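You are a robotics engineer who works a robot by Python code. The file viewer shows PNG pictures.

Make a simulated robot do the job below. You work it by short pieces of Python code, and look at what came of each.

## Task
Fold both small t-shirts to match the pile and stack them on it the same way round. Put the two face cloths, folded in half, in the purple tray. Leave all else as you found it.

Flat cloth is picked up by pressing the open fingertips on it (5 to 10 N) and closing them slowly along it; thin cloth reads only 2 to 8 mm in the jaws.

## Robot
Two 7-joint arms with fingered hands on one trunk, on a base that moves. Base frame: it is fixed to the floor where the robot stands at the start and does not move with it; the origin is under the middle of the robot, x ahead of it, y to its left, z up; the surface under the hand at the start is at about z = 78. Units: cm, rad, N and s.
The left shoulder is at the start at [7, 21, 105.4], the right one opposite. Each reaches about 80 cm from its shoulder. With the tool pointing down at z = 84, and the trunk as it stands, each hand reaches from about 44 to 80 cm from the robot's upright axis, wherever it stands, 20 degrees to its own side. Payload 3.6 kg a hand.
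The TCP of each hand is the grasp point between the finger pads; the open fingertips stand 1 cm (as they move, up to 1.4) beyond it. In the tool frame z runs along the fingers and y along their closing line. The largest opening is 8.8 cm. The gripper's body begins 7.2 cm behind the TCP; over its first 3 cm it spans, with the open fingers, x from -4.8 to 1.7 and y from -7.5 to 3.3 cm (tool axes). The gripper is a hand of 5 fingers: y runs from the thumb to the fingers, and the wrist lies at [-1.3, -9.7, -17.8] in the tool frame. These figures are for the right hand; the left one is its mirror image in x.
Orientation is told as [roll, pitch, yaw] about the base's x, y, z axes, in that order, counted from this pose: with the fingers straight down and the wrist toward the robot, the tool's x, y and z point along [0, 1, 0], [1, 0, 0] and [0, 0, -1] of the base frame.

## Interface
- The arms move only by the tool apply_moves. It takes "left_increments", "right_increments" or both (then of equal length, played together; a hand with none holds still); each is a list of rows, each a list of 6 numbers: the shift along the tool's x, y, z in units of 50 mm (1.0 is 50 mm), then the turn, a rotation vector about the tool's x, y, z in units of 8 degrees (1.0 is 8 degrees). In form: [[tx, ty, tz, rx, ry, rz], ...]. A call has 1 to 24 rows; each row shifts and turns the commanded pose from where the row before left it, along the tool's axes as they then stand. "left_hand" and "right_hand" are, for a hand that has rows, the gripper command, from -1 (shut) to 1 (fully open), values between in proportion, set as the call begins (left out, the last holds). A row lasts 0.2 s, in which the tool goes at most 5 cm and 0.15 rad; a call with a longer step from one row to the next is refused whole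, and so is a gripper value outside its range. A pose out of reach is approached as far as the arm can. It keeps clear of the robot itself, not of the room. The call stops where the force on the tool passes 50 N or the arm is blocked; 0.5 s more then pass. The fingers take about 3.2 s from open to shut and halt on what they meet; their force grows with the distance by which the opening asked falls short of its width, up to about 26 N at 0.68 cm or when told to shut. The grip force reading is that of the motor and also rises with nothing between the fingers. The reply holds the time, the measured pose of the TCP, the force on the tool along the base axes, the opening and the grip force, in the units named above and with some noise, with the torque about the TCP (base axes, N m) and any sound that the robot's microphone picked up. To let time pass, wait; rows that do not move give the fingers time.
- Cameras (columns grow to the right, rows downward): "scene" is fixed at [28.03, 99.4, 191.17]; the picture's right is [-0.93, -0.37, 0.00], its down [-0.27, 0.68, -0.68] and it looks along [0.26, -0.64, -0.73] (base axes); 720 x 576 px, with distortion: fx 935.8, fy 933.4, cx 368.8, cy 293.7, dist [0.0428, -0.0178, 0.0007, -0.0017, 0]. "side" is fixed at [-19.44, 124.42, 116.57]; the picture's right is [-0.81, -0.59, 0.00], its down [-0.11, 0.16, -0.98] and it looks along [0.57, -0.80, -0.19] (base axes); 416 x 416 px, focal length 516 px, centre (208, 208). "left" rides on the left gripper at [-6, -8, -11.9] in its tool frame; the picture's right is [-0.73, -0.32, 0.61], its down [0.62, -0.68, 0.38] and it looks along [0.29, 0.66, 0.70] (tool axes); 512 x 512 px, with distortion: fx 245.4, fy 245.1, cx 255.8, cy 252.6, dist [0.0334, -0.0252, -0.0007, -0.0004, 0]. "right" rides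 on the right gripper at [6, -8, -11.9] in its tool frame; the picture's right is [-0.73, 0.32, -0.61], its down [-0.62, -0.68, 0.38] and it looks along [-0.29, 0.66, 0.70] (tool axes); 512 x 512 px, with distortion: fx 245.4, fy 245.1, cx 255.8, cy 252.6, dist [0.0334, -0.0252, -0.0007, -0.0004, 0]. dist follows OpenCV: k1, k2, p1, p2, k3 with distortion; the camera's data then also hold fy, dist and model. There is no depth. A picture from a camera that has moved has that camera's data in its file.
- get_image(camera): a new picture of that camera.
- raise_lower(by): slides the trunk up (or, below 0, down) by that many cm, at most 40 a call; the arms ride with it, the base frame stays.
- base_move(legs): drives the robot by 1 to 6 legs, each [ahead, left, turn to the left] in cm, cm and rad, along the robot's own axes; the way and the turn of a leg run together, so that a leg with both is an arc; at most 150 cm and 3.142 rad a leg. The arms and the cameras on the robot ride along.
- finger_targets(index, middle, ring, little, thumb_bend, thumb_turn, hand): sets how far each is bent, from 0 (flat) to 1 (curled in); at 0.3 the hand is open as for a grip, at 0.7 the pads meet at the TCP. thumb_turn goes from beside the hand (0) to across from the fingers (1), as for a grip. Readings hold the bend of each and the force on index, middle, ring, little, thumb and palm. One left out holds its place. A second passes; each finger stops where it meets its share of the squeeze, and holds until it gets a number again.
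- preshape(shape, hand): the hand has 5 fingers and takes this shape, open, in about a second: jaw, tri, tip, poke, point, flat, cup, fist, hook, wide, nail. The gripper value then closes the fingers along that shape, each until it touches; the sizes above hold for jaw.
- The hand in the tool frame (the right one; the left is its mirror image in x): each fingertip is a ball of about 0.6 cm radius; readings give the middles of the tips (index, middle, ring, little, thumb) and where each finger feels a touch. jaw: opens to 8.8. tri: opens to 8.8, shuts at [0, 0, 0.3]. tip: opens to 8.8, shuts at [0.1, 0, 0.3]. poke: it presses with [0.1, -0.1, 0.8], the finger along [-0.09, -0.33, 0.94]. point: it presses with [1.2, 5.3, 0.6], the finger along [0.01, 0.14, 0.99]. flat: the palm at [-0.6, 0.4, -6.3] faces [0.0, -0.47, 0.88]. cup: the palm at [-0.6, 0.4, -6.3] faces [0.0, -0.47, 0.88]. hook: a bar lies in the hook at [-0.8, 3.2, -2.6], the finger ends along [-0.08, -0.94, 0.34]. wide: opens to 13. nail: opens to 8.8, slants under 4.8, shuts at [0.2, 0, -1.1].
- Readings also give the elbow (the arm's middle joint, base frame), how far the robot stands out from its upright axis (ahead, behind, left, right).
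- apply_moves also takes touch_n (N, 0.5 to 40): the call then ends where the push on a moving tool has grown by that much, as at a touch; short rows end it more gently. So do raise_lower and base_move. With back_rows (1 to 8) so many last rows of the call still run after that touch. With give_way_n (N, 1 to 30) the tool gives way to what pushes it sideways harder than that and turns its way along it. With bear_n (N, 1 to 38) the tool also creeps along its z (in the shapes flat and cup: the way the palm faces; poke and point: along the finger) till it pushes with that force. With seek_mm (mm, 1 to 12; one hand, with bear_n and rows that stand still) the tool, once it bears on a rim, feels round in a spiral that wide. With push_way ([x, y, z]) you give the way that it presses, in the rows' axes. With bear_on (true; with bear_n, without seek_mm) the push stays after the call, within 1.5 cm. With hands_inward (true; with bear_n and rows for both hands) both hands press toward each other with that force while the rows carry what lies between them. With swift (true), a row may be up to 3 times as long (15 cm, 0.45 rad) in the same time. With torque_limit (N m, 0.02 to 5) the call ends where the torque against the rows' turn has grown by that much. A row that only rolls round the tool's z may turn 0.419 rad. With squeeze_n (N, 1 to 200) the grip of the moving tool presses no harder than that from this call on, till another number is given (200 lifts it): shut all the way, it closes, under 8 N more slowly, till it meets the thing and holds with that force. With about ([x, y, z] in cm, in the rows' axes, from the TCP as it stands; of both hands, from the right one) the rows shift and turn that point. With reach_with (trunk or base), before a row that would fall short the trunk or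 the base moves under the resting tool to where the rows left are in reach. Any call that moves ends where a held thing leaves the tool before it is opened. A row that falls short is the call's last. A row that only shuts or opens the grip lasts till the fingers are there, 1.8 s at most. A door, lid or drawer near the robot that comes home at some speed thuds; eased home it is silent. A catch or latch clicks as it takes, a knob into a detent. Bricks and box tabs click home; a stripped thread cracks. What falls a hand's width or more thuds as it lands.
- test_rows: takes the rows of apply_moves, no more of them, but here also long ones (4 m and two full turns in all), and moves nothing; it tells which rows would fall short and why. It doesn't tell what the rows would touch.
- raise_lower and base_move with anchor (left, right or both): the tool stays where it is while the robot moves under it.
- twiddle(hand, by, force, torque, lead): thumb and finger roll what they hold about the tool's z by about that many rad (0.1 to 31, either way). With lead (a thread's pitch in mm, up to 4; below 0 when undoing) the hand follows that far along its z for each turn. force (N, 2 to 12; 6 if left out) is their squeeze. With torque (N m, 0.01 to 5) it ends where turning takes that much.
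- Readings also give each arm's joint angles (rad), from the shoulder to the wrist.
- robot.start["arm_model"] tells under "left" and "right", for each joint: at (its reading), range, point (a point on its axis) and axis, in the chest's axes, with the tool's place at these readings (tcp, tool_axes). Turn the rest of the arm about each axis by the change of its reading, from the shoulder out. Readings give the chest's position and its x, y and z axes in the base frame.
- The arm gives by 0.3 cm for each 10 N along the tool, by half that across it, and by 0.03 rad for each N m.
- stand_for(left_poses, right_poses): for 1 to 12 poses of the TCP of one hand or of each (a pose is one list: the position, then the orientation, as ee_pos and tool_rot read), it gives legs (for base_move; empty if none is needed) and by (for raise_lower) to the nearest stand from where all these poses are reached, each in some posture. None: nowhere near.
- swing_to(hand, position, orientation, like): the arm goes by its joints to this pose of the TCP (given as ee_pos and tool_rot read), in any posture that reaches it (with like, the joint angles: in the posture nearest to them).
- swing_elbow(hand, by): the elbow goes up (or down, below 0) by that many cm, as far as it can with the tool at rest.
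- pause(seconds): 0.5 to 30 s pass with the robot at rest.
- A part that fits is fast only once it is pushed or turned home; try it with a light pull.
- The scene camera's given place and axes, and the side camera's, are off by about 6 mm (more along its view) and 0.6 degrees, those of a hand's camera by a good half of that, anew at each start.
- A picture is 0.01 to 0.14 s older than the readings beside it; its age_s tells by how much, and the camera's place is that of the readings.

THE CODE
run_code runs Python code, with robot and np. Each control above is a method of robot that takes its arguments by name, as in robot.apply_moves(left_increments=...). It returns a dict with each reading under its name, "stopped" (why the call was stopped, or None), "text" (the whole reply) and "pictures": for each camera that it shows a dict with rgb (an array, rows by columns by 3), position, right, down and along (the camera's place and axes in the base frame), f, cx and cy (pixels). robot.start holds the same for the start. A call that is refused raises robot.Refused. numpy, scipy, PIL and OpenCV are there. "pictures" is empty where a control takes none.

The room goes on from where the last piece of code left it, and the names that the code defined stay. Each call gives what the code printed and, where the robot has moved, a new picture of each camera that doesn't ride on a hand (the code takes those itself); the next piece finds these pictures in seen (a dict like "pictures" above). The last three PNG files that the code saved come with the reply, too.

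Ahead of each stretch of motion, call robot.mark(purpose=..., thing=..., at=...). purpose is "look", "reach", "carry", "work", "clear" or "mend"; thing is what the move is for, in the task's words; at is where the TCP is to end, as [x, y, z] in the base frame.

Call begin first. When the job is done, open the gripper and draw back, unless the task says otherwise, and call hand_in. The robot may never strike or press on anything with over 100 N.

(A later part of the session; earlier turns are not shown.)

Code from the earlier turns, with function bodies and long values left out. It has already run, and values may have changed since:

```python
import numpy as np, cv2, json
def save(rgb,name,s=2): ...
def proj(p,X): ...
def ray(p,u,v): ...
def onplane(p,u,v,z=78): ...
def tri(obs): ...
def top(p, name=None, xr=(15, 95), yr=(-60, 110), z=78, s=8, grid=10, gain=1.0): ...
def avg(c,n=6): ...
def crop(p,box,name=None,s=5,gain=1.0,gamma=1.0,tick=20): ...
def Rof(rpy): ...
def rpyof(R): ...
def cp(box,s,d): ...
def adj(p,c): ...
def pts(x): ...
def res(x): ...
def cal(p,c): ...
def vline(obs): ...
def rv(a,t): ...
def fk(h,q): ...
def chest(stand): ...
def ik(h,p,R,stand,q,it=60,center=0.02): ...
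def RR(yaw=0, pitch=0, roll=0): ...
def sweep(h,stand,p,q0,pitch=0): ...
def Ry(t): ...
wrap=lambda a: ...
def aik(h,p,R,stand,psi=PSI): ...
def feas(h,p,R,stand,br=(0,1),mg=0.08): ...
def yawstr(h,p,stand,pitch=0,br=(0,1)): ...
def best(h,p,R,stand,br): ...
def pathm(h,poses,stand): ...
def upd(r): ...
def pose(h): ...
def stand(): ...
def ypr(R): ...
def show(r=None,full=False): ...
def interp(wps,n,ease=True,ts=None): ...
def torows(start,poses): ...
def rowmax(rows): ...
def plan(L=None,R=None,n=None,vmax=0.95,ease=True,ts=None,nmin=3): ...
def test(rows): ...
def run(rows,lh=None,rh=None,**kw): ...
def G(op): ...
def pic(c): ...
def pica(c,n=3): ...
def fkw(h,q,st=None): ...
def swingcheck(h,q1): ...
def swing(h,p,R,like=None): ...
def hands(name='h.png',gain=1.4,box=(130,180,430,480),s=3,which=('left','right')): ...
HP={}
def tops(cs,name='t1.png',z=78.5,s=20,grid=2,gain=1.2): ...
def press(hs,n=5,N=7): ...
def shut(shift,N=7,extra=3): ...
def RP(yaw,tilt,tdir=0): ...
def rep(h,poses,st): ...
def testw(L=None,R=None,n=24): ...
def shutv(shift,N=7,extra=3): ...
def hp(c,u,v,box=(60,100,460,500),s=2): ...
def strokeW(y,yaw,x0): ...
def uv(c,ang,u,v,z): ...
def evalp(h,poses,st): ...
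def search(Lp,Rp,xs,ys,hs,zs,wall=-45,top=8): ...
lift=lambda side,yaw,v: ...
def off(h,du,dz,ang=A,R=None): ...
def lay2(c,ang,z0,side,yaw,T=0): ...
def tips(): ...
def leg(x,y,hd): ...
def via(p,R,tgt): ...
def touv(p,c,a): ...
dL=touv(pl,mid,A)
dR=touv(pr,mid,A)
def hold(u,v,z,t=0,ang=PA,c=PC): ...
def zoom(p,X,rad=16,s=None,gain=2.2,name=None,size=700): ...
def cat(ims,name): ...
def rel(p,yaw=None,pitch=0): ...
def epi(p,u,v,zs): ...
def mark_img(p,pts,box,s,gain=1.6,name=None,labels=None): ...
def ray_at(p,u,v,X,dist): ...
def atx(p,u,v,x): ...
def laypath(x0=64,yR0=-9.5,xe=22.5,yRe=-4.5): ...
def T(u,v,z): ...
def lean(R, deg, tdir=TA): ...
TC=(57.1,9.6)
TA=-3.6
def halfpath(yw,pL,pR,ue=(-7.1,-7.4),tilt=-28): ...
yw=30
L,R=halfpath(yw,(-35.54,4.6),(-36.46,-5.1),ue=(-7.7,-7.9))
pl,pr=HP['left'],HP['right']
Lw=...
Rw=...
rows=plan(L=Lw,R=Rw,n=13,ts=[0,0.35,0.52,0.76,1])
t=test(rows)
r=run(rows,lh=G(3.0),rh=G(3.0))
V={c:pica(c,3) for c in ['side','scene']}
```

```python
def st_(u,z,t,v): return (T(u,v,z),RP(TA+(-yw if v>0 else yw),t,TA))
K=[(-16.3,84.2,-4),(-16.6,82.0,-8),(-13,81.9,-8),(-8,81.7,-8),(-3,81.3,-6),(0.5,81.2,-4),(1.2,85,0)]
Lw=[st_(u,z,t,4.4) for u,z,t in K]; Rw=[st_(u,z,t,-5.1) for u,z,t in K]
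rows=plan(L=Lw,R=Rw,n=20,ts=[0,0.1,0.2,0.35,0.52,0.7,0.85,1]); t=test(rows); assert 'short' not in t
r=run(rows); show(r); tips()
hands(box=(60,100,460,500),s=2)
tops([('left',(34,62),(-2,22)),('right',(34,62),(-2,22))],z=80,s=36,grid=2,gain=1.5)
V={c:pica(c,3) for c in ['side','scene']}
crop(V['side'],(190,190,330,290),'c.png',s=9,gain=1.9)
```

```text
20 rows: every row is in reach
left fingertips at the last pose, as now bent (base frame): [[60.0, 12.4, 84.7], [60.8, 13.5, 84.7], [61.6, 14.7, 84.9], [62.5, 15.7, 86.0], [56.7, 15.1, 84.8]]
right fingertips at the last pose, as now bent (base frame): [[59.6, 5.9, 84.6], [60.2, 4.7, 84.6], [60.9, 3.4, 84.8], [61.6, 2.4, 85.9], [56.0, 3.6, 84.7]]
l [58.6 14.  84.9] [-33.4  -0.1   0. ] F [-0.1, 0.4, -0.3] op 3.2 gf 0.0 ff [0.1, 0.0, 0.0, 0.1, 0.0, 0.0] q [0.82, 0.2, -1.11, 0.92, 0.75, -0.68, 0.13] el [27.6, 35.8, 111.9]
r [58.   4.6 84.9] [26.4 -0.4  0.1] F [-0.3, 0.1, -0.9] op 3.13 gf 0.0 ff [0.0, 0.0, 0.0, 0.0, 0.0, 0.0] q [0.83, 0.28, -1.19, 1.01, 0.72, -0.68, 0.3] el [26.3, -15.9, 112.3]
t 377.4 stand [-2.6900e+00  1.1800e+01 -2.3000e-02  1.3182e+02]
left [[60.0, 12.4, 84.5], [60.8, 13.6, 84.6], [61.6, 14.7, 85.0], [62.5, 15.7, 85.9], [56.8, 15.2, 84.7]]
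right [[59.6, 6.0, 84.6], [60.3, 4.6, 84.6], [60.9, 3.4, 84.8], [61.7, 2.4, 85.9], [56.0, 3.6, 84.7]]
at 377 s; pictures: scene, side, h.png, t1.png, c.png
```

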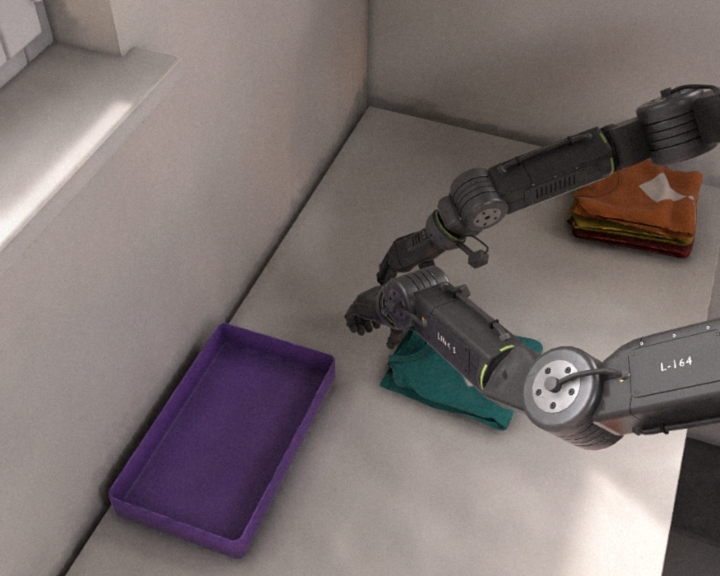

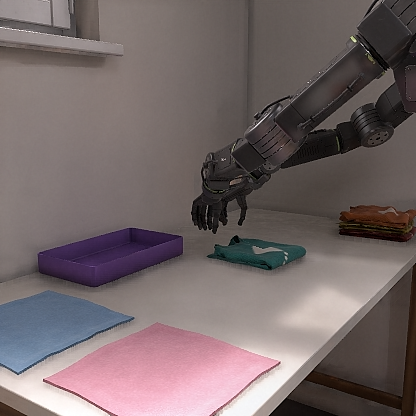

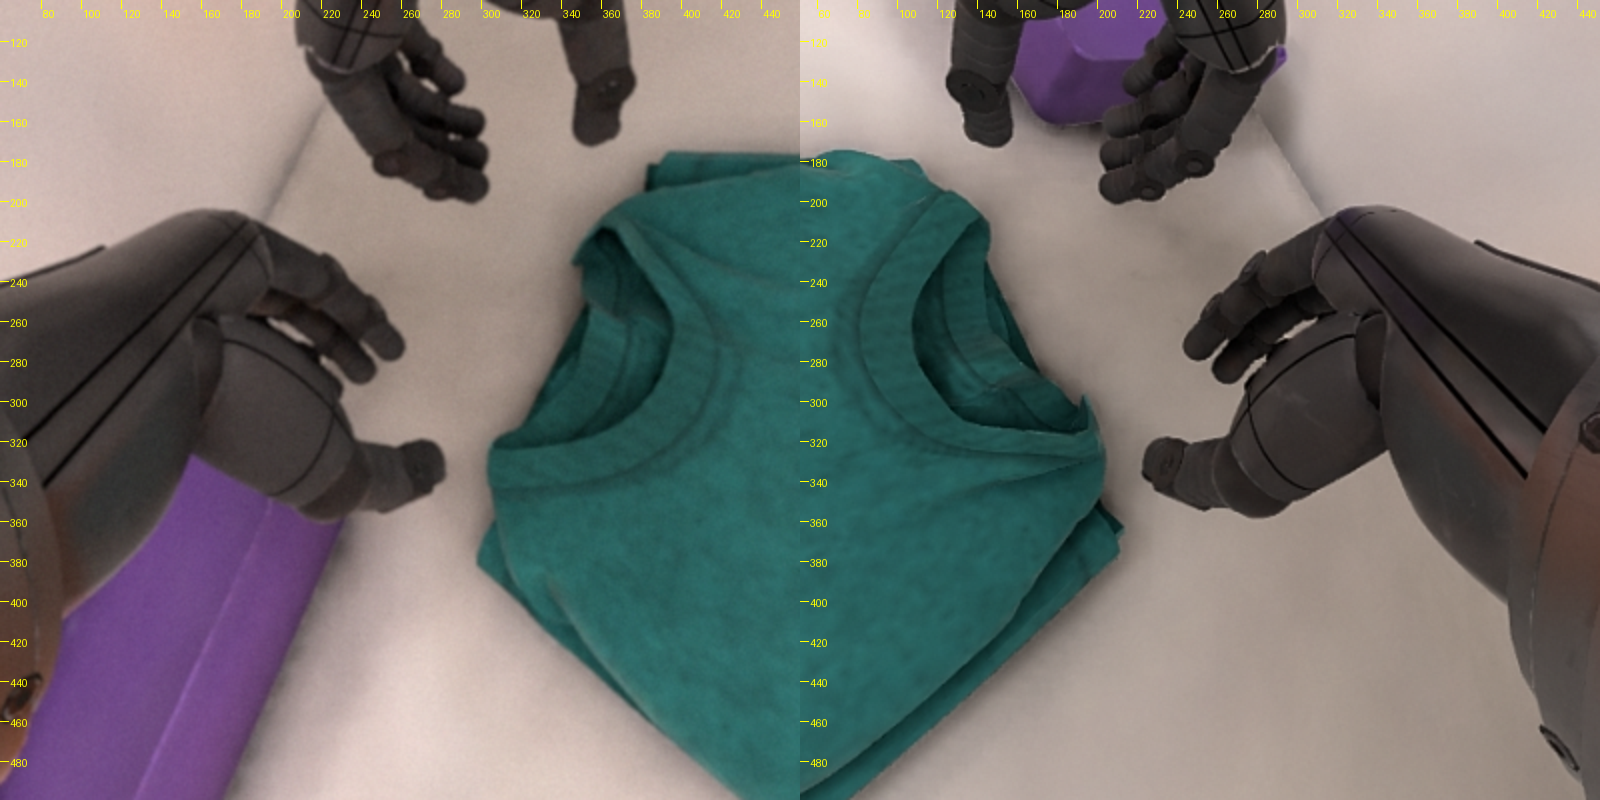

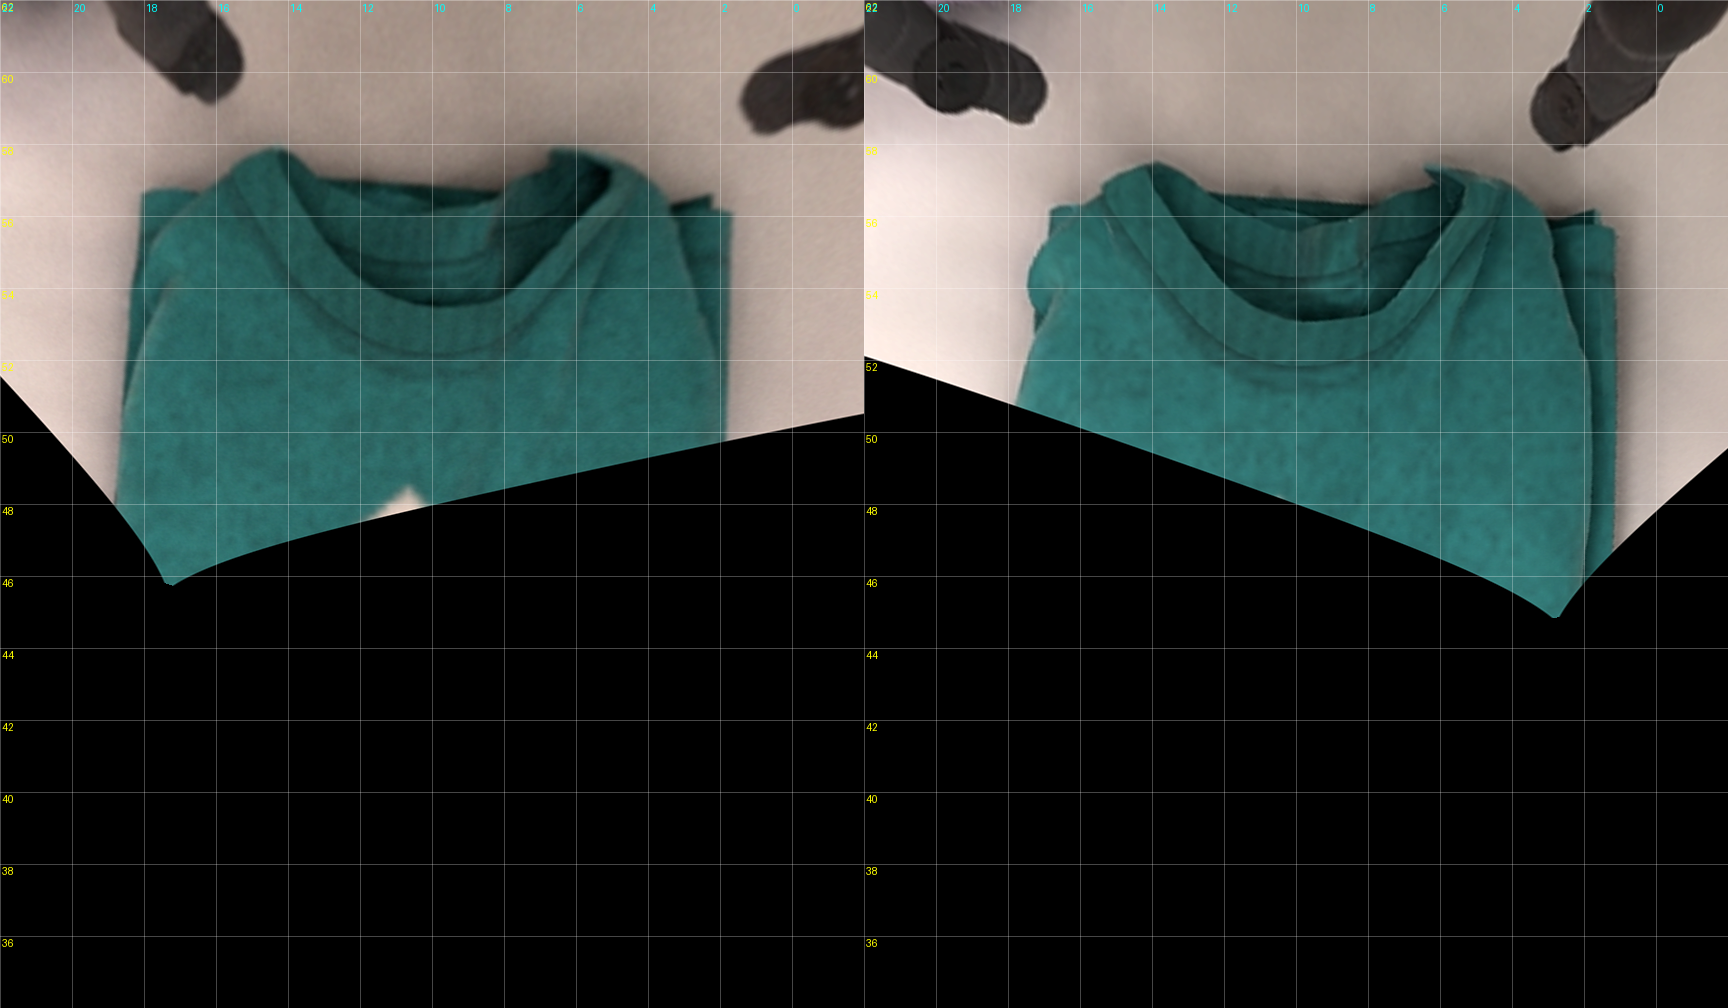

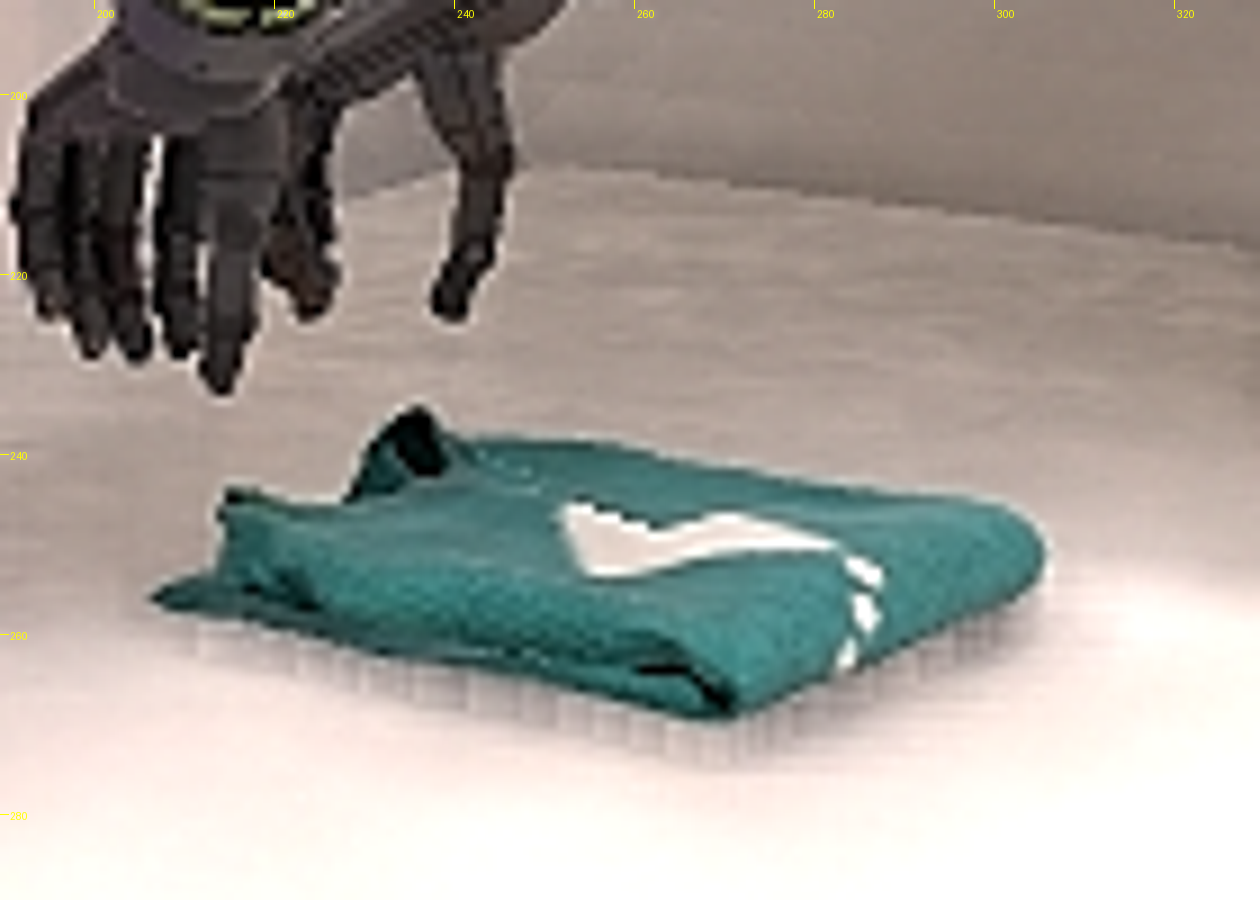

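```python
print(dL,dR); 
a=hold(12.5,0,103); print([ (x[0].round(1),np.round(rpyof(x[1]),1)) for x in a])
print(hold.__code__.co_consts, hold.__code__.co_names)
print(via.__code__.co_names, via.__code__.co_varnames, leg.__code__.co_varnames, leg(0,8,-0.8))
FC=(36.6,10.6); FA=-2.5
def pickposes(z,u=2.2):
    return [(uv(FC,FA,u,5,z),RP(FA-155,7,FA)),(uv(FC,FA,u,-5,z),RP(FA+5,7,FA))]
PK=[pickposes(79.3),pickposes(90,4),pickposes(104,8)]
PLc=[hold(12.5,0,105.5),hold(13.3,0,103),hold(2,0,98.2),hold(-6,0,90.6),hold(-8.3,0,86,6)]
Lp=[x[0] for x in PK+PLc]; Rp=[x[1] for x in PK+PLc]
for st in [(0,8,-0.8,121.4),(0,8,-0.8,127),(0,8,-0.8,131.8),(-2,12,-0.8,127),(-2,12,-0.7,127),(0,14,-0.8,127)]:
    print(st); print('  ',rep('left',Lp,st)); print('  ',rep('right',Rp,st))
```

```text
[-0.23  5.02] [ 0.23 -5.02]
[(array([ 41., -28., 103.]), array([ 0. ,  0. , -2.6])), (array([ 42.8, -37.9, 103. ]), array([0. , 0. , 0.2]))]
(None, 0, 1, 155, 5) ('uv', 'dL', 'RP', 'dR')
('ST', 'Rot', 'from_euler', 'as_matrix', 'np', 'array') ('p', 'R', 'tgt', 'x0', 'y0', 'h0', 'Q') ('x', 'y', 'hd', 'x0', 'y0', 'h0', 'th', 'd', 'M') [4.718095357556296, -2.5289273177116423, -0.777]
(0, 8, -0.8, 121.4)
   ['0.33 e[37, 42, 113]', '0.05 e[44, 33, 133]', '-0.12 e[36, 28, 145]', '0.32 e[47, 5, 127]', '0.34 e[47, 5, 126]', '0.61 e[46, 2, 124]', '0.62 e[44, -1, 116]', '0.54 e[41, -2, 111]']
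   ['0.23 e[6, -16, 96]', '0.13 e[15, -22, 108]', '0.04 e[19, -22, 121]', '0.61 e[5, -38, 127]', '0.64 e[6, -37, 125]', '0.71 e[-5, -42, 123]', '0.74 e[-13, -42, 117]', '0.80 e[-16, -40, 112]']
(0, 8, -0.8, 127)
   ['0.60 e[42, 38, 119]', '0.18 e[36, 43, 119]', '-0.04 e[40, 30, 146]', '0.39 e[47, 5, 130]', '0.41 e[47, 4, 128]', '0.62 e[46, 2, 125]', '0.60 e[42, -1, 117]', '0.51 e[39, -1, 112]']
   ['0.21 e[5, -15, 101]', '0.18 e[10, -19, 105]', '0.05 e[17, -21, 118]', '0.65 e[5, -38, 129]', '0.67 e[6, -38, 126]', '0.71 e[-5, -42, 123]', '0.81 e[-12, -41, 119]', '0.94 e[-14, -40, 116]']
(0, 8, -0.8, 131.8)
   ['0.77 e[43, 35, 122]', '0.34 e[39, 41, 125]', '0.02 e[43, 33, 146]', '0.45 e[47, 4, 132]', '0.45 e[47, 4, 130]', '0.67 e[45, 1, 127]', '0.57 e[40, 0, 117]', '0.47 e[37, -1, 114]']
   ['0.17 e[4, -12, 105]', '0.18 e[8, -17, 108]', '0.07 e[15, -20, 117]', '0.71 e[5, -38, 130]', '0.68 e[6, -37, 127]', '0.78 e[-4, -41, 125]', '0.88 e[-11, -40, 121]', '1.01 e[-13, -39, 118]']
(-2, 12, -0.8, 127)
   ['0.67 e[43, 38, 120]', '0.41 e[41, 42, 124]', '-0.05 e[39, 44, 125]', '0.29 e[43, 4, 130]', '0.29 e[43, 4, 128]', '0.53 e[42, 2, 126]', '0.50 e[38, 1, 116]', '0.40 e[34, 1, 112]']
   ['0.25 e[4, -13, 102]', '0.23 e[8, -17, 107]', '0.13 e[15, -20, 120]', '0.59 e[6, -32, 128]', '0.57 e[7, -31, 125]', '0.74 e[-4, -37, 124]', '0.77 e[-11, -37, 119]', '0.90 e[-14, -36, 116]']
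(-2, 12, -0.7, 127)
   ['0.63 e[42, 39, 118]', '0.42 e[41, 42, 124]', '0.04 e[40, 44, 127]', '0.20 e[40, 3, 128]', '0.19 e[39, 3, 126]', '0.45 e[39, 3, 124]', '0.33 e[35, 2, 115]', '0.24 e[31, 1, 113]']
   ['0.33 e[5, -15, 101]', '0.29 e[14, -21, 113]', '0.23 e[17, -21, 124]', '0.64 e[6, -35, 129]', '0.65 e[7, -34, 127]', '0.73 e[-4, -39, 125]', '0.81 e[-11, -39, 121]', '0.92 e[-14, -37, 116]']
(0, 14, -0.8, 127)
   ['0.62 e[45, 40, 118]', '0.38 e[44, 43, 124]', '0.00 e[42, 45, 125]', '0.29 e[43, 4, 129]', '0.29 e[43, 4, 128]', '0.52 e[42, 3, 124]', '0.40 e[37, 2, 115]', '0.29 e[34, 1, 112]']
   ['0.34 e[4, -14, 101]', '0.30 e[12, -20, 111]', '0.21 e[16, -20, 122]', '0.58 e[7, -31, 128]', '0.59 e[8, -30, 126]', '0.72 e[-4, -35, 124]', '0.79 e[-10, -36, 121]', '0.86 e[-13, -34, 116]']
at 377 s; pictures: none, as the robot has not moved
```

```python
def pair(c,ang,z,t=0,aL=-155,aR=5):
    return [(uv(c,ang,0,5,z),RP(ang+aL,t,ang)),(uv(c,ang,0,-5,z),RP(ang+aR,t,ang))]
PK=[pair((38.8,10.5),FA,79.3,7),pair((42,9),0,88,5),pair((47,4),2,98,0),pair((47,-6),5,104,0),pair((45,-20),8,106,0)]
PLc=[hold(12.5,0,105.5),hold(13.3,0,103),hold(2,0,98.2),hold(-6,0,90.6),hold(-8.3,0,86,6)]
Lp=[x[0] for x in PK+PLc]; Rp=[x[1] for x in PK+PLc]
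res=search(Lp,Rp,[-6,-3,0],[8,11,14,17],[-0.9,-0.8,-0.7,-0.6],[127,131.8],wall=-45,top=8)
print(res)
```

```text
[0.27, 0.29, 0.27, -36.1] (0, 14, -0.8, 127)
[0.26, 0.26, 0.32, -40.2] (0, 11, -0.7, 127)
[0.25, 0.3, 0.25, -42.9] (0, 8, -0.7, 131.8)
[0.25, 0.25, 0.25, -43.2] (0, 8, -0.7, 127)
[0.24, 0.24, 0.3, -43.9] (0, 8, -0.6, 127)
[0.21, 0.21, 0.26, -35.5] (0, 14, -0.8, 131.8)
[0.2, 0.34, 0.2, -38.7] (0, 11, -0.8, 131.8)
[0.2, 0.21, 0.2, -39.1] (0, 11, -0.8, 127)
[(np.float64(0.27), np.float64(0.29), np.float64(0.27), np.float64(-36.1), (0, 14, -0.8, 127)), (np.float64(0.26), np.float64(0.26), np.float64(0.32), np.float64(-40.2), (0, 11, -0.7, 127)), (np.float64(0.25), np.float64(0.3), np.float64(0.25), np.float64(-42.9), (0, 8, -0.7, 131.8)), (np.float64(0.25), np.float64(0.25), np.float64(0.25), np.float64(-43.2), (0, 8, -0.7, 127)), (np.float64(0.24), np.float64(0.24), np.float64(0.3), np.float64(-43.9), (0, 8, -0.6, 127)), (np.float64(0.21), np.float64(0.21), np.float64(0.26), np.float64(-35.5), (0, 14, -0.8, 131.8)), (np.float64(0.2), np.float64(0.34), np.float64(0.2), np.float64(-38.7), (0, 11, -0.8, 131.8)), (np.float64(0.2), np.float64(0.21), np.float64(0.2), np.float64(-39.1), (0, 11, -0.8, 127)), (np.float64(0.2), np.float64(0.2), np.float64(0.23), np.float64(-39.5), (-3, 11, -0.7, 131.8)), (np.float64(0.19), np.float64(0.19), np.float64(0.32), np.float64(-39.9), (0, 11, -0.7, 131.8)), (np.float64(0.19), np.float64(0.19), np.float64(0.25), np.float64(-40.0), (-3, 11, -0.7, 127)), (np.float64(0.19), np.float64(0.19), np.float64(0.25), np.float64(-43.6), (-3, 8, -0.6, 131.8)), (np.float64(0.18), np.float64(0.19), np.float64(0.18), np.float64(-35.7), (-3, 14, -0.8, 127)), (np.float64(0.18), np.float64(0.19), np.float64(0.18), np.float64(-43.0), (-3, 8, -0.7, 127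)), (np.float64(0.18), np.float64(0.18), np.float64(0.33), np.float64(-43.9), (0, 8, -0.6, 131.8)), (np.float64(0.18), np.float64(0.18), np.float64(0.29), np.float64(-43.9), (-3, 8, -0.6, 127)), (np.float64(0.16), np.float64(0.3), np.float64(0.16), np.float64(-42.6), (-3, 8, -0.7, 131.8)), (np.float64(0.14), np.float64(0.24), np.float64(0.14), np.float64(-34.6), (0, 14, -0.9, 127)), (np.float64(0.14), np.float64(0.18), np.float64(0.14), np.float64(-42.2), (0, 8, -0.8, 127)), (np.float64(0.13), np.float64(0.3), np.float64(0.13), np.float64(-41.8), (0, 8, -0.8, 131.8)), (np.float64(0.13), np.float64(0.13), np.float64(0.33), np.float64(-32.9), (0, 17, -0.8, 127)), (np.float64(0.12), np.float64(0.23), np.float64(0.12), np.float64(-38.8), (-3, 11, -0.8, 127)), (np.float64(0.12), np.float64(0.12), np.float64(0.38), np.float64(-37.2), (0, 14, -0.7, 127)), (np.float64(0.1), np.float64(0.3), np.float64(0.1), np.float64(-38.1), (-3, 11, -0.8, 131.8)), (np.float64(0.1), np.float64(0.1), np.float64(0.36), np.float64(-40.9), (0, 11, -0.6, 127)), (np.float64(0.0), np.float64(0.0), np.float64(0.4), np.float64(-40.8), (0, 11, -0.6, 131.8)), (np.float64(-0.05), np.float64(-0.05), np.float64(0.39), np.float64(-36.8), (0, 14, -0.7, 131.8)), (-9, -9, np.float64(0.51), np.float64(-34.7), (0, 17, -0.6, 131.8)), (-9, -9, np.float64(0.48), np.float64(-34.8), (-3, 17, -0.6, 127)), (-9, -9, np.float64(0.47), np.float64(-35.0), (0, 17, -0.6, 127)), (-9, -9, np.float64(0.46), np.float64(-34.3), (-3, 17, -0.6, 131.8)), (-9, -9, np.float64(0.45), np.float64(-33.7), (0, 17, -0.7, 131.8)), (-9, -9, np.float64(0.45), np.float64(-37.8), (0, 14, -0.6, 131.8)), (-9, -9, np.float64(0.44), np.float64(-34.1), (0, 17, -0.7, 127)), (-9, -9, np.float64(0.42), np.float64(-37.9), (-3, 14, -0.6, 127)), (-9, -9, np.float64(0.41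), np.float64(-38.0), (0, 14, -0.6, 127)), (-9, -9, np.float64(0.4), np.float64(-37.5), (-3, 14, -0.6, 131.8)), (-9, -9, np.float64(0.38), np.float64(-33.8), (-3, 17, -0.7, 127)), (-9, -9, np.float64(0.37), np.float64(-37.6), (-6, 14, -0.6, 127)), (-9, -9, np.float64(0.35), np.float64(-40.9), (-3, 11, -0.6, 127)), (-9, -9, np.float64(0.32), np.float64(-36.9), (-3, 14, -0.7, 127)), (-9, -9, np.float64(0.32), np.float64(-40.6), (-3, 11, -0.6, 131.8)), (-9, -9, np.float64(0.31), np.float64(-37.0), (-6, 14, -0.6, 131.8)), (-9, -9, np.float64(0.3), np.float64(-36.4), (-3, 14, -0.7, 131.8)), (-9, -9, np.float64(0.3), np.float64(-40.7), (-6, 11, -0.6, 127)), (-9, -9, np.float64(0.28), np.float64(-34.4), (-6, 17, -0.6, 127)), (-9, -9, np.float64(0.24), np.float64(-40.1), (-6, 11, -0.6, 131.8)), (-9, -9, np.float64(0.22), np.float64(-43.7), (-6, 8, -0.6, 127)), (-9, -9, np.float64(0.16), np.float64(-39.6), (-6, 11, -0.7, 127)), (-9, -9, np.float64(0.16), np.float64(-43.2), (-6, 8, -0.6, 131.8)), (-9, -9, np.float64(0.13), np.float64(-38.9), (-6, 11, -0.7, 131.8))]
at 377 s; pictures: none, as the robot has not moved
```

```python
robot.mark(purpose='reach',thing='folded teal t-shirt, by its closed fold',at=[38.6,10.6,79.4])
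Lw=[(np.array([49,17,88.5]),RR(-60,0)),(np.array([41,19,88]),RR(-100,0))]
Rw=[(np.array([48,4.5,88.5]),RR(20,2)),(np.array([39,5,88]),RR(12,5))]
rows=plan(L=Lw,R=Rw,n=10); t=test(rows); assert 'short' not in t
r=run(rows,lh=G(4.4),rh=G(4.4)); show(r)
V={c:pica(c,3) for c in ['left','right']}
lg=leg(0,13,-0.77); print(lg)
r=robot.base_move(legs=[lg],anchor='both'); upd(r); show(r); print(r['stopped'])
```

```text
11 rows: every row is in reach
left fingertips at the last pose, as now bent (base frame): [[40.1, 17.0, 87.7], [41.5, 16.7, 87.7], [42.9, 16.5, 88.0], [44.1, 16.1, 89.0], [41.3, 21.1, 87.8]]
right fingertips at the last pose, as now bent (base frame): [[40.9, 5.9, 87.8], [41.2, 4.5, 87.8], [41.5, 3.2, 88.0], [41.9, 1.9, 89.1], [36.8, 4.5, 87.5]]
l [40.9 19.  88.1] [-100.    -0.1    0. ] F [0.5, 0.4, -0.2] op 4.42 gf 0.0 ff [0.0, 0.0, 0.0, 0.0, 0.0, 0.0] q [0.78, 0.64, -1.26, 1.53, 1.54, -0.99, -1.1] el [23.8, 48.4, 113.8]
r [38.9  5.  87.9] [12.2  5.4  0.1] F [0.2, 0.3, -0.4] op 4.39 gf 0.0 ff [0.1, 0.1, 0.0, 0.0, 0.0, 0.0] q [0.36, 0.58, -1.13, 1.96, -0.06, -1.15, 1.04] el [13.71, -24.09, 106.8]
t 380.5 stand [-2.8200e+00  1.1830e+01 -2.3000e-02  1.3182e+02]
[2.6940401169049406, 2.1266798049395783, -0.747]
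l [41.  18.1 88. ] [-1.012e+02 -1.000e-01 -0.000e+00] F [0.3, 0.2, -0.1] op 4.42 gf 0.2 ff [0.0, 0.1, 0.0, 0.0, 0.1, 0.0] q [0.25, 1.61, -1.35, 2.06, 2.36, -0.08, -1.62] el [42.5, 43.3, 130.4]
r [38.8  4.1 87.8] [10.9  5.4 -0.3] F [1.4, 0.4, 0.6] op 4.39 gf 0.0 ff [0.0, 0.1, 0.1, 0.1, 0.0, 0.0] q [0.56, -0.02, -1.47, 1.54, 0.15, -0.97, 0.61] el [4.1, -16.6, 106.1]
t 387.6 stand [  0.38   12.64   -0.792 131.87 ]
None
at 388 s; pictures: scene, side
```

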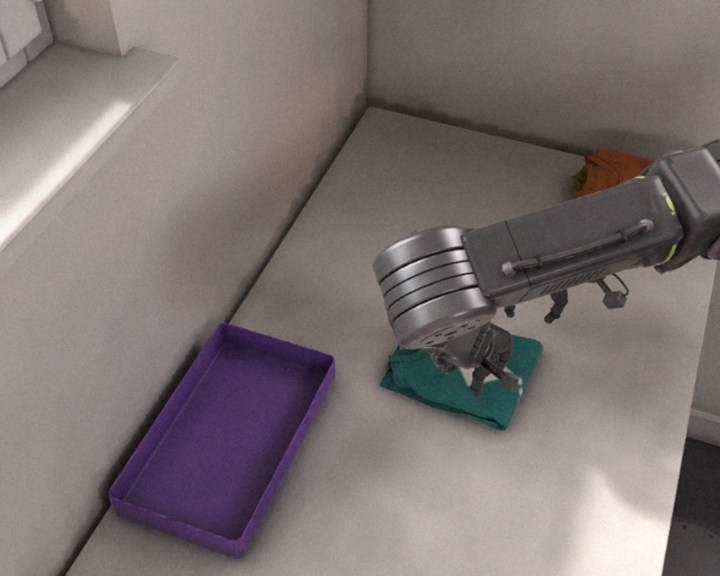

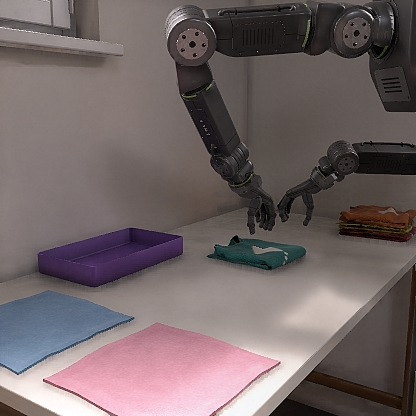

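```python
tops([('left',(30,60),(-2,22)),('right',(30,60),(-2,22))],z=79.3,s=34,grid=2,gain=1.5)
hov=pair((38.8,10.5),FA,84,7)
pl_=[hov]+PK+PLc
print(testw([x[0] for x in pl_],[x[1] for x in pl_],24)[:900])
for z in [131.8,127]:
    st=stand()[:3]+(z,)
    print(rep('left',[x[0] for x in pl_],st)); print(rep('right',[x[1] for x in pl_],st))
```

```text
every row is in reach
every row is in reach
left fingertips at the last pose, as now bent (base frame): [[17.7, -32.2, 85.4], [18.4, -33.3, 85.4], [19.2, -34.5, 85.8], [19.6, -35.7, 86.8], [22.7, -29.5, 86.0]]
right fingertips at the last pose, as now bent (base frame): [[24.8, -39.7, 86.0], [25.1, -41.1, 86.0], [25.4, -42.5, 86.2], [25.8, -43.7, 87.3], [19.4, -41.5, 85.5]]
['0.60 e[44, 40, 123]', '0.77 e[45, 37, 121]', '0.61 e[45, 39, 125]', '0.36 e[47, 37, 130]', '0.41 e[50, 29, 133]', '0.46 e[50, 17, 133]', '0.36 e[45, 4, 131]', '0.36 e[44, 4, 129]', '0.55 e[42, 2, 125]', '0.38 e[37, 1, 118]', '0.26 e[33, 0, 115]']
['0.33 e[5, -15, 106]', '0.29 e[4, -12, 105]', '0.29 e[8, -16, 108]', '0.25 e[14, -21, 119]', '0.45 e[12, -27, 125]', '0.65 e[8, -32, 129]', '0.65 e[7, -33, 131]', '0.66 e[8, -32, 128]', '0.74 e[-3, -37, 127]', '0.82 e[-10, -36, 121]', '0.86 e[-12, -34, 117]']
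['0.46 e[43, 42, 120]', '0.60 e[44, 40, 118]', '0.48 e[45, 40, 124]', '0.25 e[47, 37, 128]', '0.35 e[50, 30, 131]', '0.40 e[50, 17, 131]', '0.31 e[45, 5, 129]', '0.32 e[45, 4, 127]', '0.55 e[43, 2, 126]', '0.44 e[39, 1, 115]', '0.33 e[35, 0, 112]']
['0.34 e[8, -18, 104]', '0.33 e[5, -15, 101]', '0.30 e[10, -18, 106]', '0.26 e[15, -22, 116]', '0.46 e[13, -28, 124]', '0.66 e[8, -32, 129]', '0.62 e[6, -33, 129]', '0.64 e[7, -33, 127]', '0.73 e[-4, -37, 125]', '0.78 e[-10, -37, 121]', '0.89 e[-13, -35, 116]']
at 388 s; pictures: scene, side, t1.png
```

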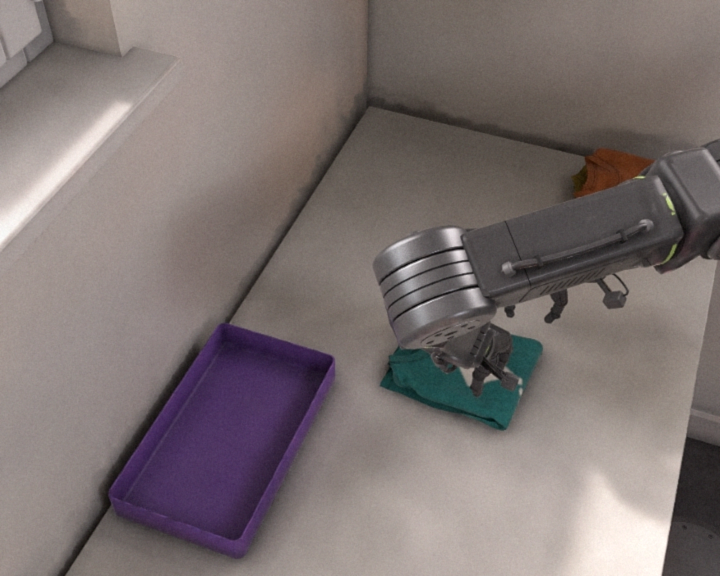

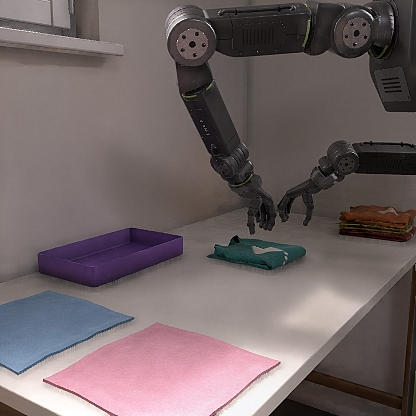

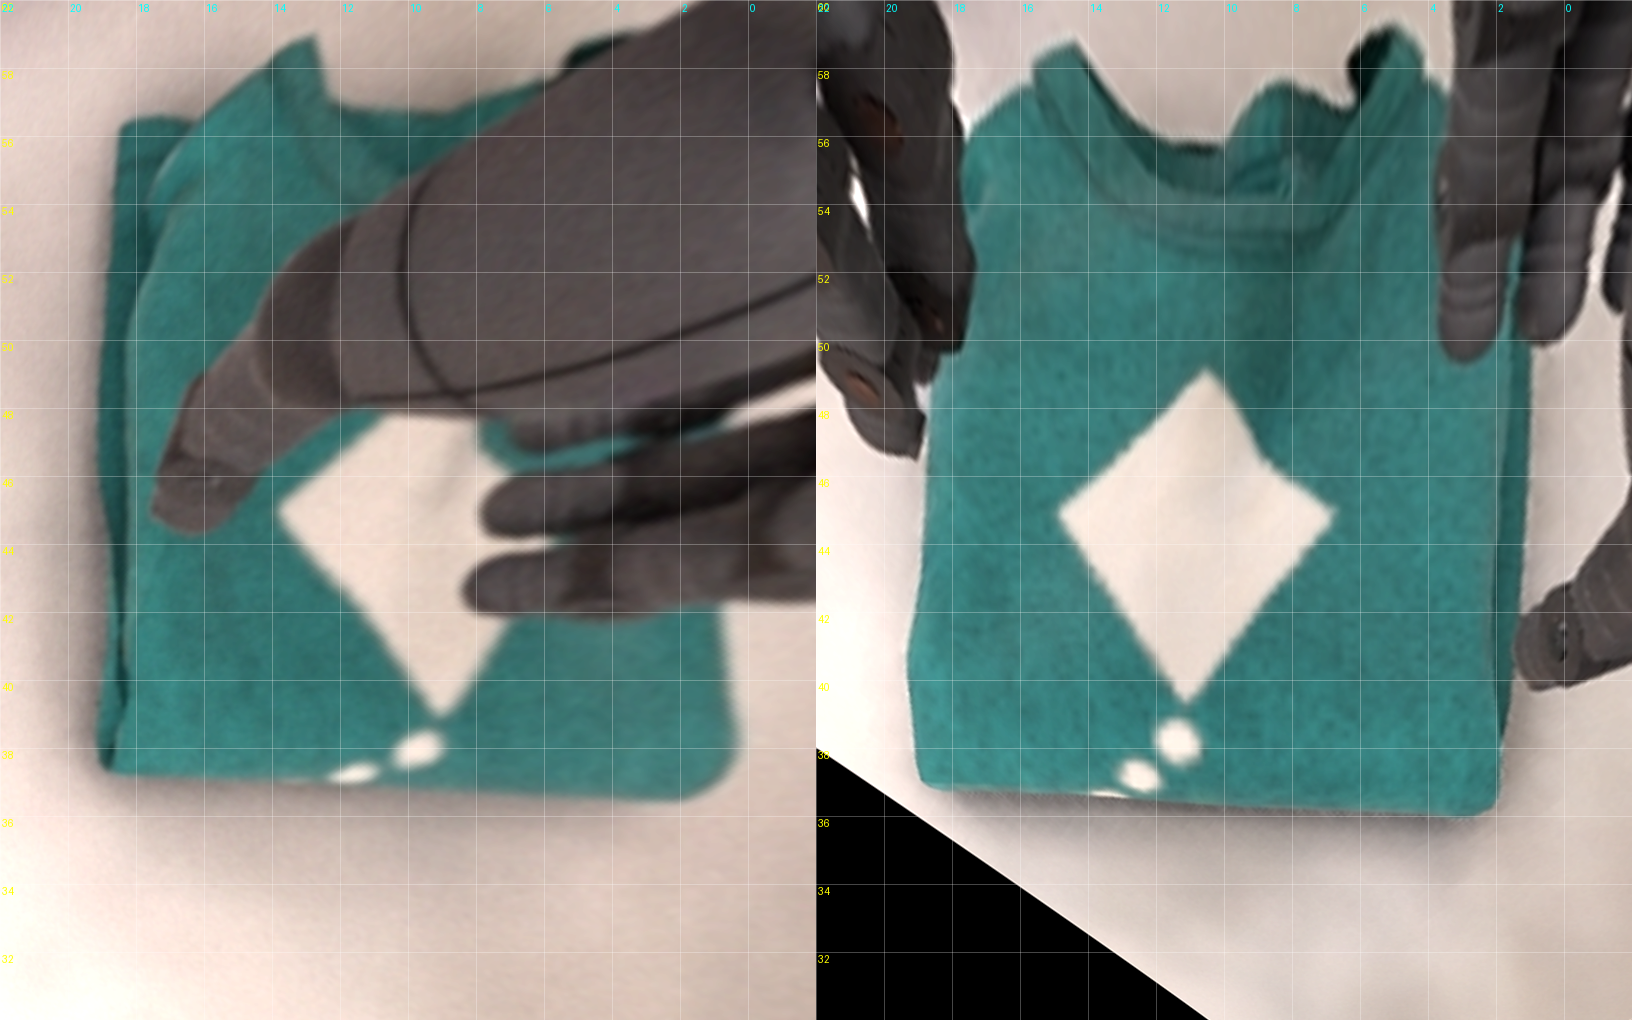

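```python
FC=(36.7,10.5); FA=-3
c0=uv(FC,FA,2.0,0,0)[:2]
h1=pair(c0,FA,84,7); h2=pair(c0,FA,79.9,7)
Lw=[(np.array([40,17.3,86.5]),RP(-135,4,FA)),h1[0],h2[0]]
Rw=[(np.array([38.5,4.8,86.5]),RP(6,6,FA)),h1[1],h2[1]]
rows=plan(L=Lw,R=Rw,n=13); t=test(rows); assert 'short' not in t
r=run(rows); show(r); tips()
r=press(['left','right'],n=6,N=6); show(r); tips()
hands(box=(130,150,430,450))
```

```text
13 rows: every row is in reach
left fingertips at the last pose, as now bent (base frame): [[36.2, 14.7, 79.3], [36.7, 13.4, 79.3], [37.2, 12.1, 79.7], [37.3, 10.8, 80.7], [41.6, 16.3, 80.0]]
right fingertips at the last pose, as now bent (base frame): [[41.2, 6.0, 80.0], [41.2, 4.6, 80.0], [41.3, 3.2, 80.2], [41.4, 1.9, 81.3], [35.5, 5.3, 79.4]]
l [38.9 15.2 79.9] [-157.9   -6.4    3. ] F [0.9, 0.8, 1.3] op 4.35 gf 0.0 ff [0.0, 0.1, 0.1, 0.0, 0.0, 0.1] q [0.34, 1.21, -1.27, 1.77, 1.63, -0.74, -1.76] el [43.3, 38.2, 119.6]
r [38.4  5.4 79.9] [ 2.1  6.9 -0.7] F [0.9, -0.1, 0.0] op 4.39 gf 0.0 ff [0.0, 0.0, 0.1, 0.0, 0.0, 0.0] q [0.43, -0.1, -1.53, 1.24, -0.16, -0.81, 0.9] el [3.3, -12.0, 104.5]
t 391.4 stand [  0.35   12.65   -0.792 131.93 ]
left [[36.2, 14.7, 79.2], [36.8, 13.3, 79.3], [37.2, 12.1, 79.7], [37.4, 10.8, 80.7], [41.6, 16.3, 80.0]]
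right [[41.3, 6.0, 79.9], [41.2, 4.6, 80.0], [41.3, 3.2, 80.2], [41.4, 1.9, 81.3], [35.5, 5.2, 79.5]]
l [38.9 15.2 79.6] [-157.9   -6.5    3. ] F [0.4, 0.7, 1.9] op 4.39 gf 0.1 ff [0.0, 0.0, 0.1, 0.1, 0.0, 0.0] q [0.34, 1.2, -1.27, 1.76, 1.63, -0.74, -1.77] el [43.3, 38.1, 119.3]
r [38.5  5.4 79.4] [ 2.1  7.1 -0.7] F [-0.4, 0.2, 4.1] op 4.35 gf 0.0 ff [0.0, 0.0, 0.0, 0.1, 0.0, 0.1] q [0.43, -0.11, -1.52, 1.21, -0.17, -0.79, 0.9] el [3.3, -11.7, 104.5]
t 393.6 stand [  0.27   12.65   -0.792 131.93 ]
left [[36.2, 14.7, 78.9], [36.7, 13.4, 79.1], [37.1, 12.1, 79.3], [37.4, 10.8, 80.4], [41.6, 16.3, 79.7]]
right [[41.3, 6.0, 79.4], [41.3, 4.6, 79.5], [41.4, 3.2, 79.8], [41.5, 1.9, 80.8], [35.6, 5.2, 79.0]]
at 395 s; pictures: scene, side, h.png
```

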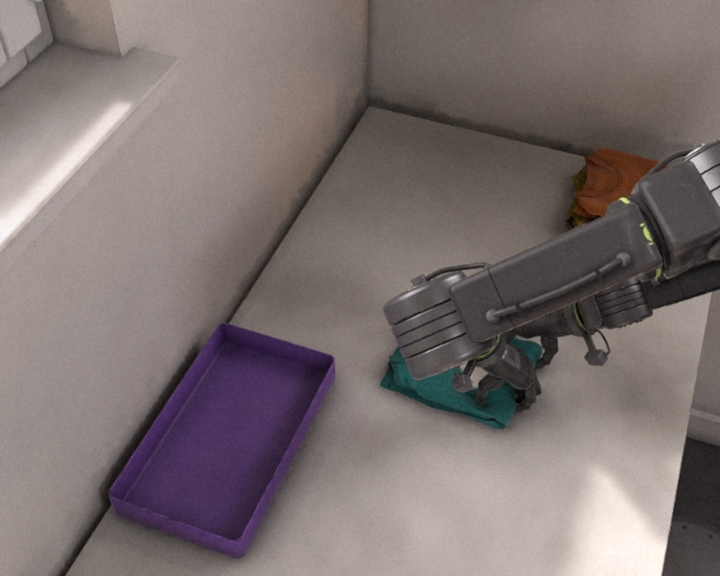

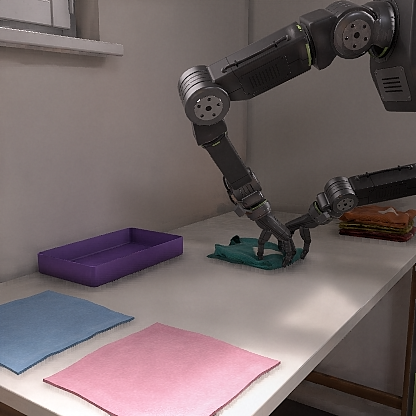

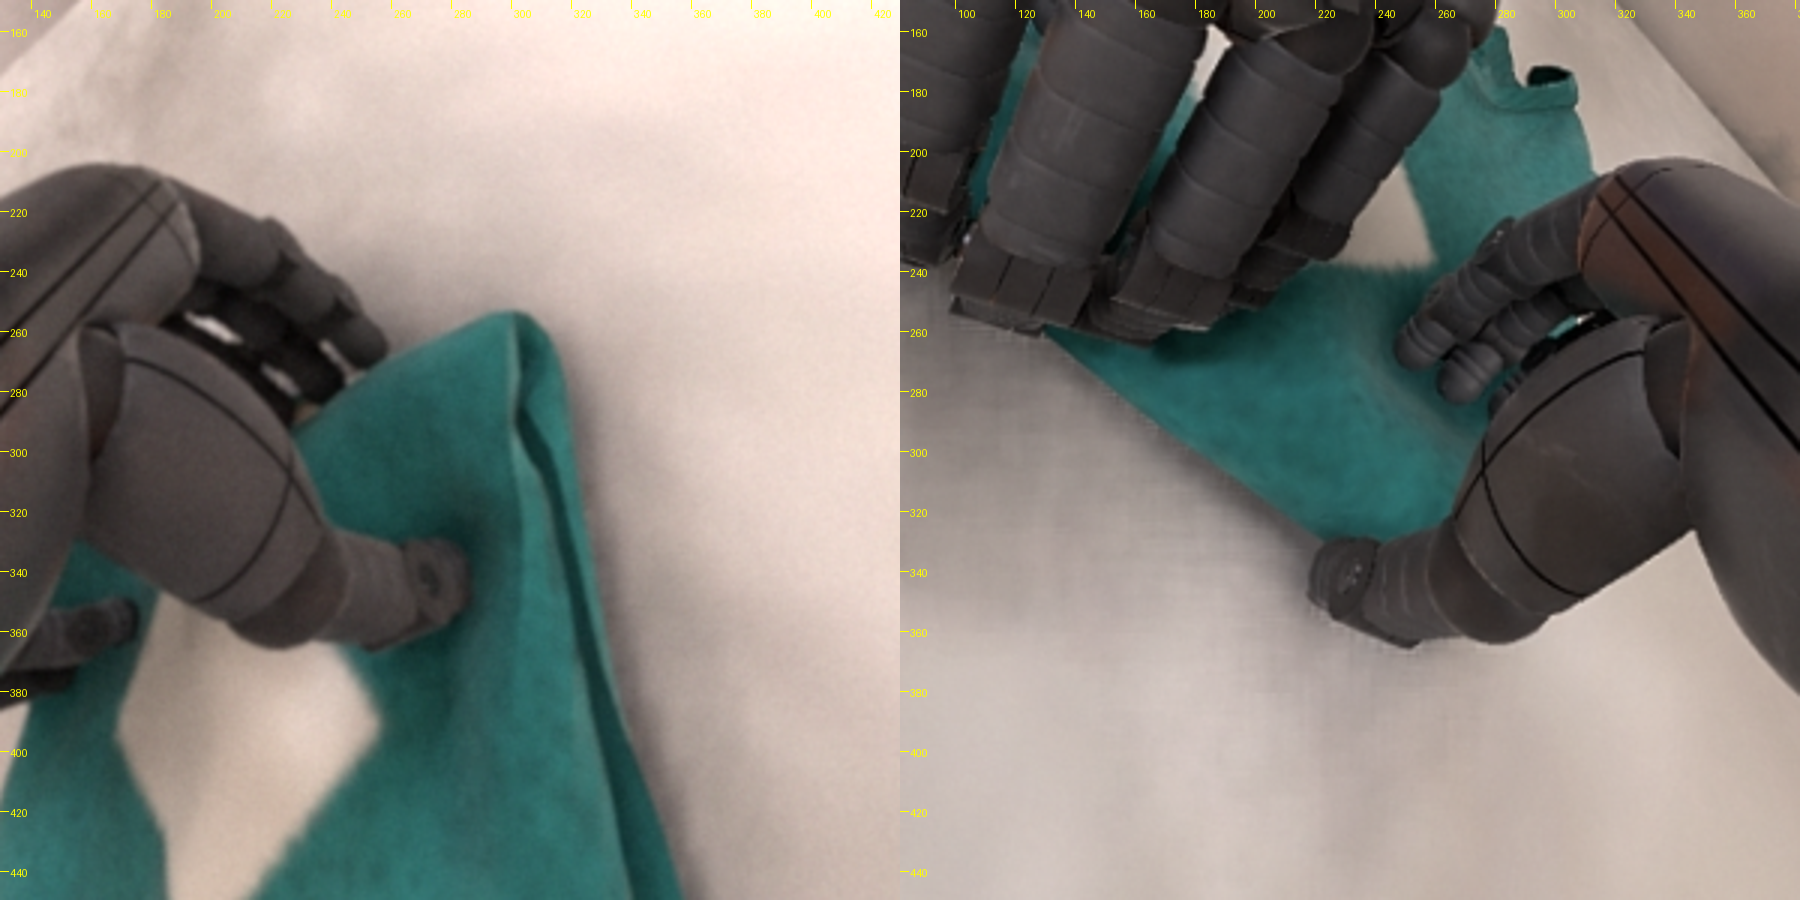

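```python
r=press(['left','right'],n=4,N=6); show(r)
r=shutv({'left':(0.9,0.1),'right':(0.9,-0.05)},6); show(r); tips()
hands(box=(130,150,430,450))
print(touv(pose('left')[0],FC,FA),touv(pose('right')[0],FC,FA))
```

```text
l [39.  15.2 79.4] [-157.9   -6.4    3.1] F [-0.2, 1.0, 5.0] op 4.42 gf 0.1 ff [0.1, 0.0, 0.0, 0.0, 0.0, 0.1] q [0.34, 1.2, -1.27, 1.75, 1.64, -0.74, -1.78] el [43.2, 38.0, 119.2]
r [38.5  5.4 79.4] [ 2.1  7.2 -0.6] F [-0.9, 0.4, 5.4] op 4.39 gf 0.0 ff [0.0, 0.1, 0.0, 0.1, 0.0, 0.0] q [0.43, -0.11, -1.52, 1.21, -0.18, -0.78, 0.9] el [3.3, -11.7, 104.5]
t 396.0 stand [  0.19   12.66   -0.792 131.94 ]
l [39.8 15.3 79.4] [-158.    -6.6    3.1] F [-1.3, -1.0, 7.2] op 0.0 gf 26.6 ff [0.0, 0.1, 0.0, 0.0, 0.0, 0.0] q [0.34, 1.2, -1.26, 1.73, 1.66, -0.75, -1.81] el [43.3, 38.0, 119.2]
r [39.5  5.6 79.7] [ 2.2  7.3 -0.5] F [1.6, 4.9, 6.7] op 0.0 gf 25.4 ff [0.0, 0.0, 0.0, 0.0, 0.0, 0.1] q [0.44, -0.14, -1.52, 1.17, -0.15, -0.77, 0.89] el [4.2, -11.3, 104.9]
t 398.9 stand [  0.18   12.69   -0.792 131.94 ]
left [[39.6, 15.7, 79.1], [40.1, 14.3, 79.0], [40.7, 13.2, 79.4], [40.9, 11.9, 80.7], [41.2, 15.7, 79.4]]
right [[40.3, 6.1, 79.3], [40.2, 4.5, 79.4], [39.7, 3.2, 79.6], [39.7, 1.9, 80.7], [38.5, 5.8, 79.3]]
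[2.84 4.93] [ 3.04 -4.8 ]
at 400 s; pictures: scene, side, h.png
```

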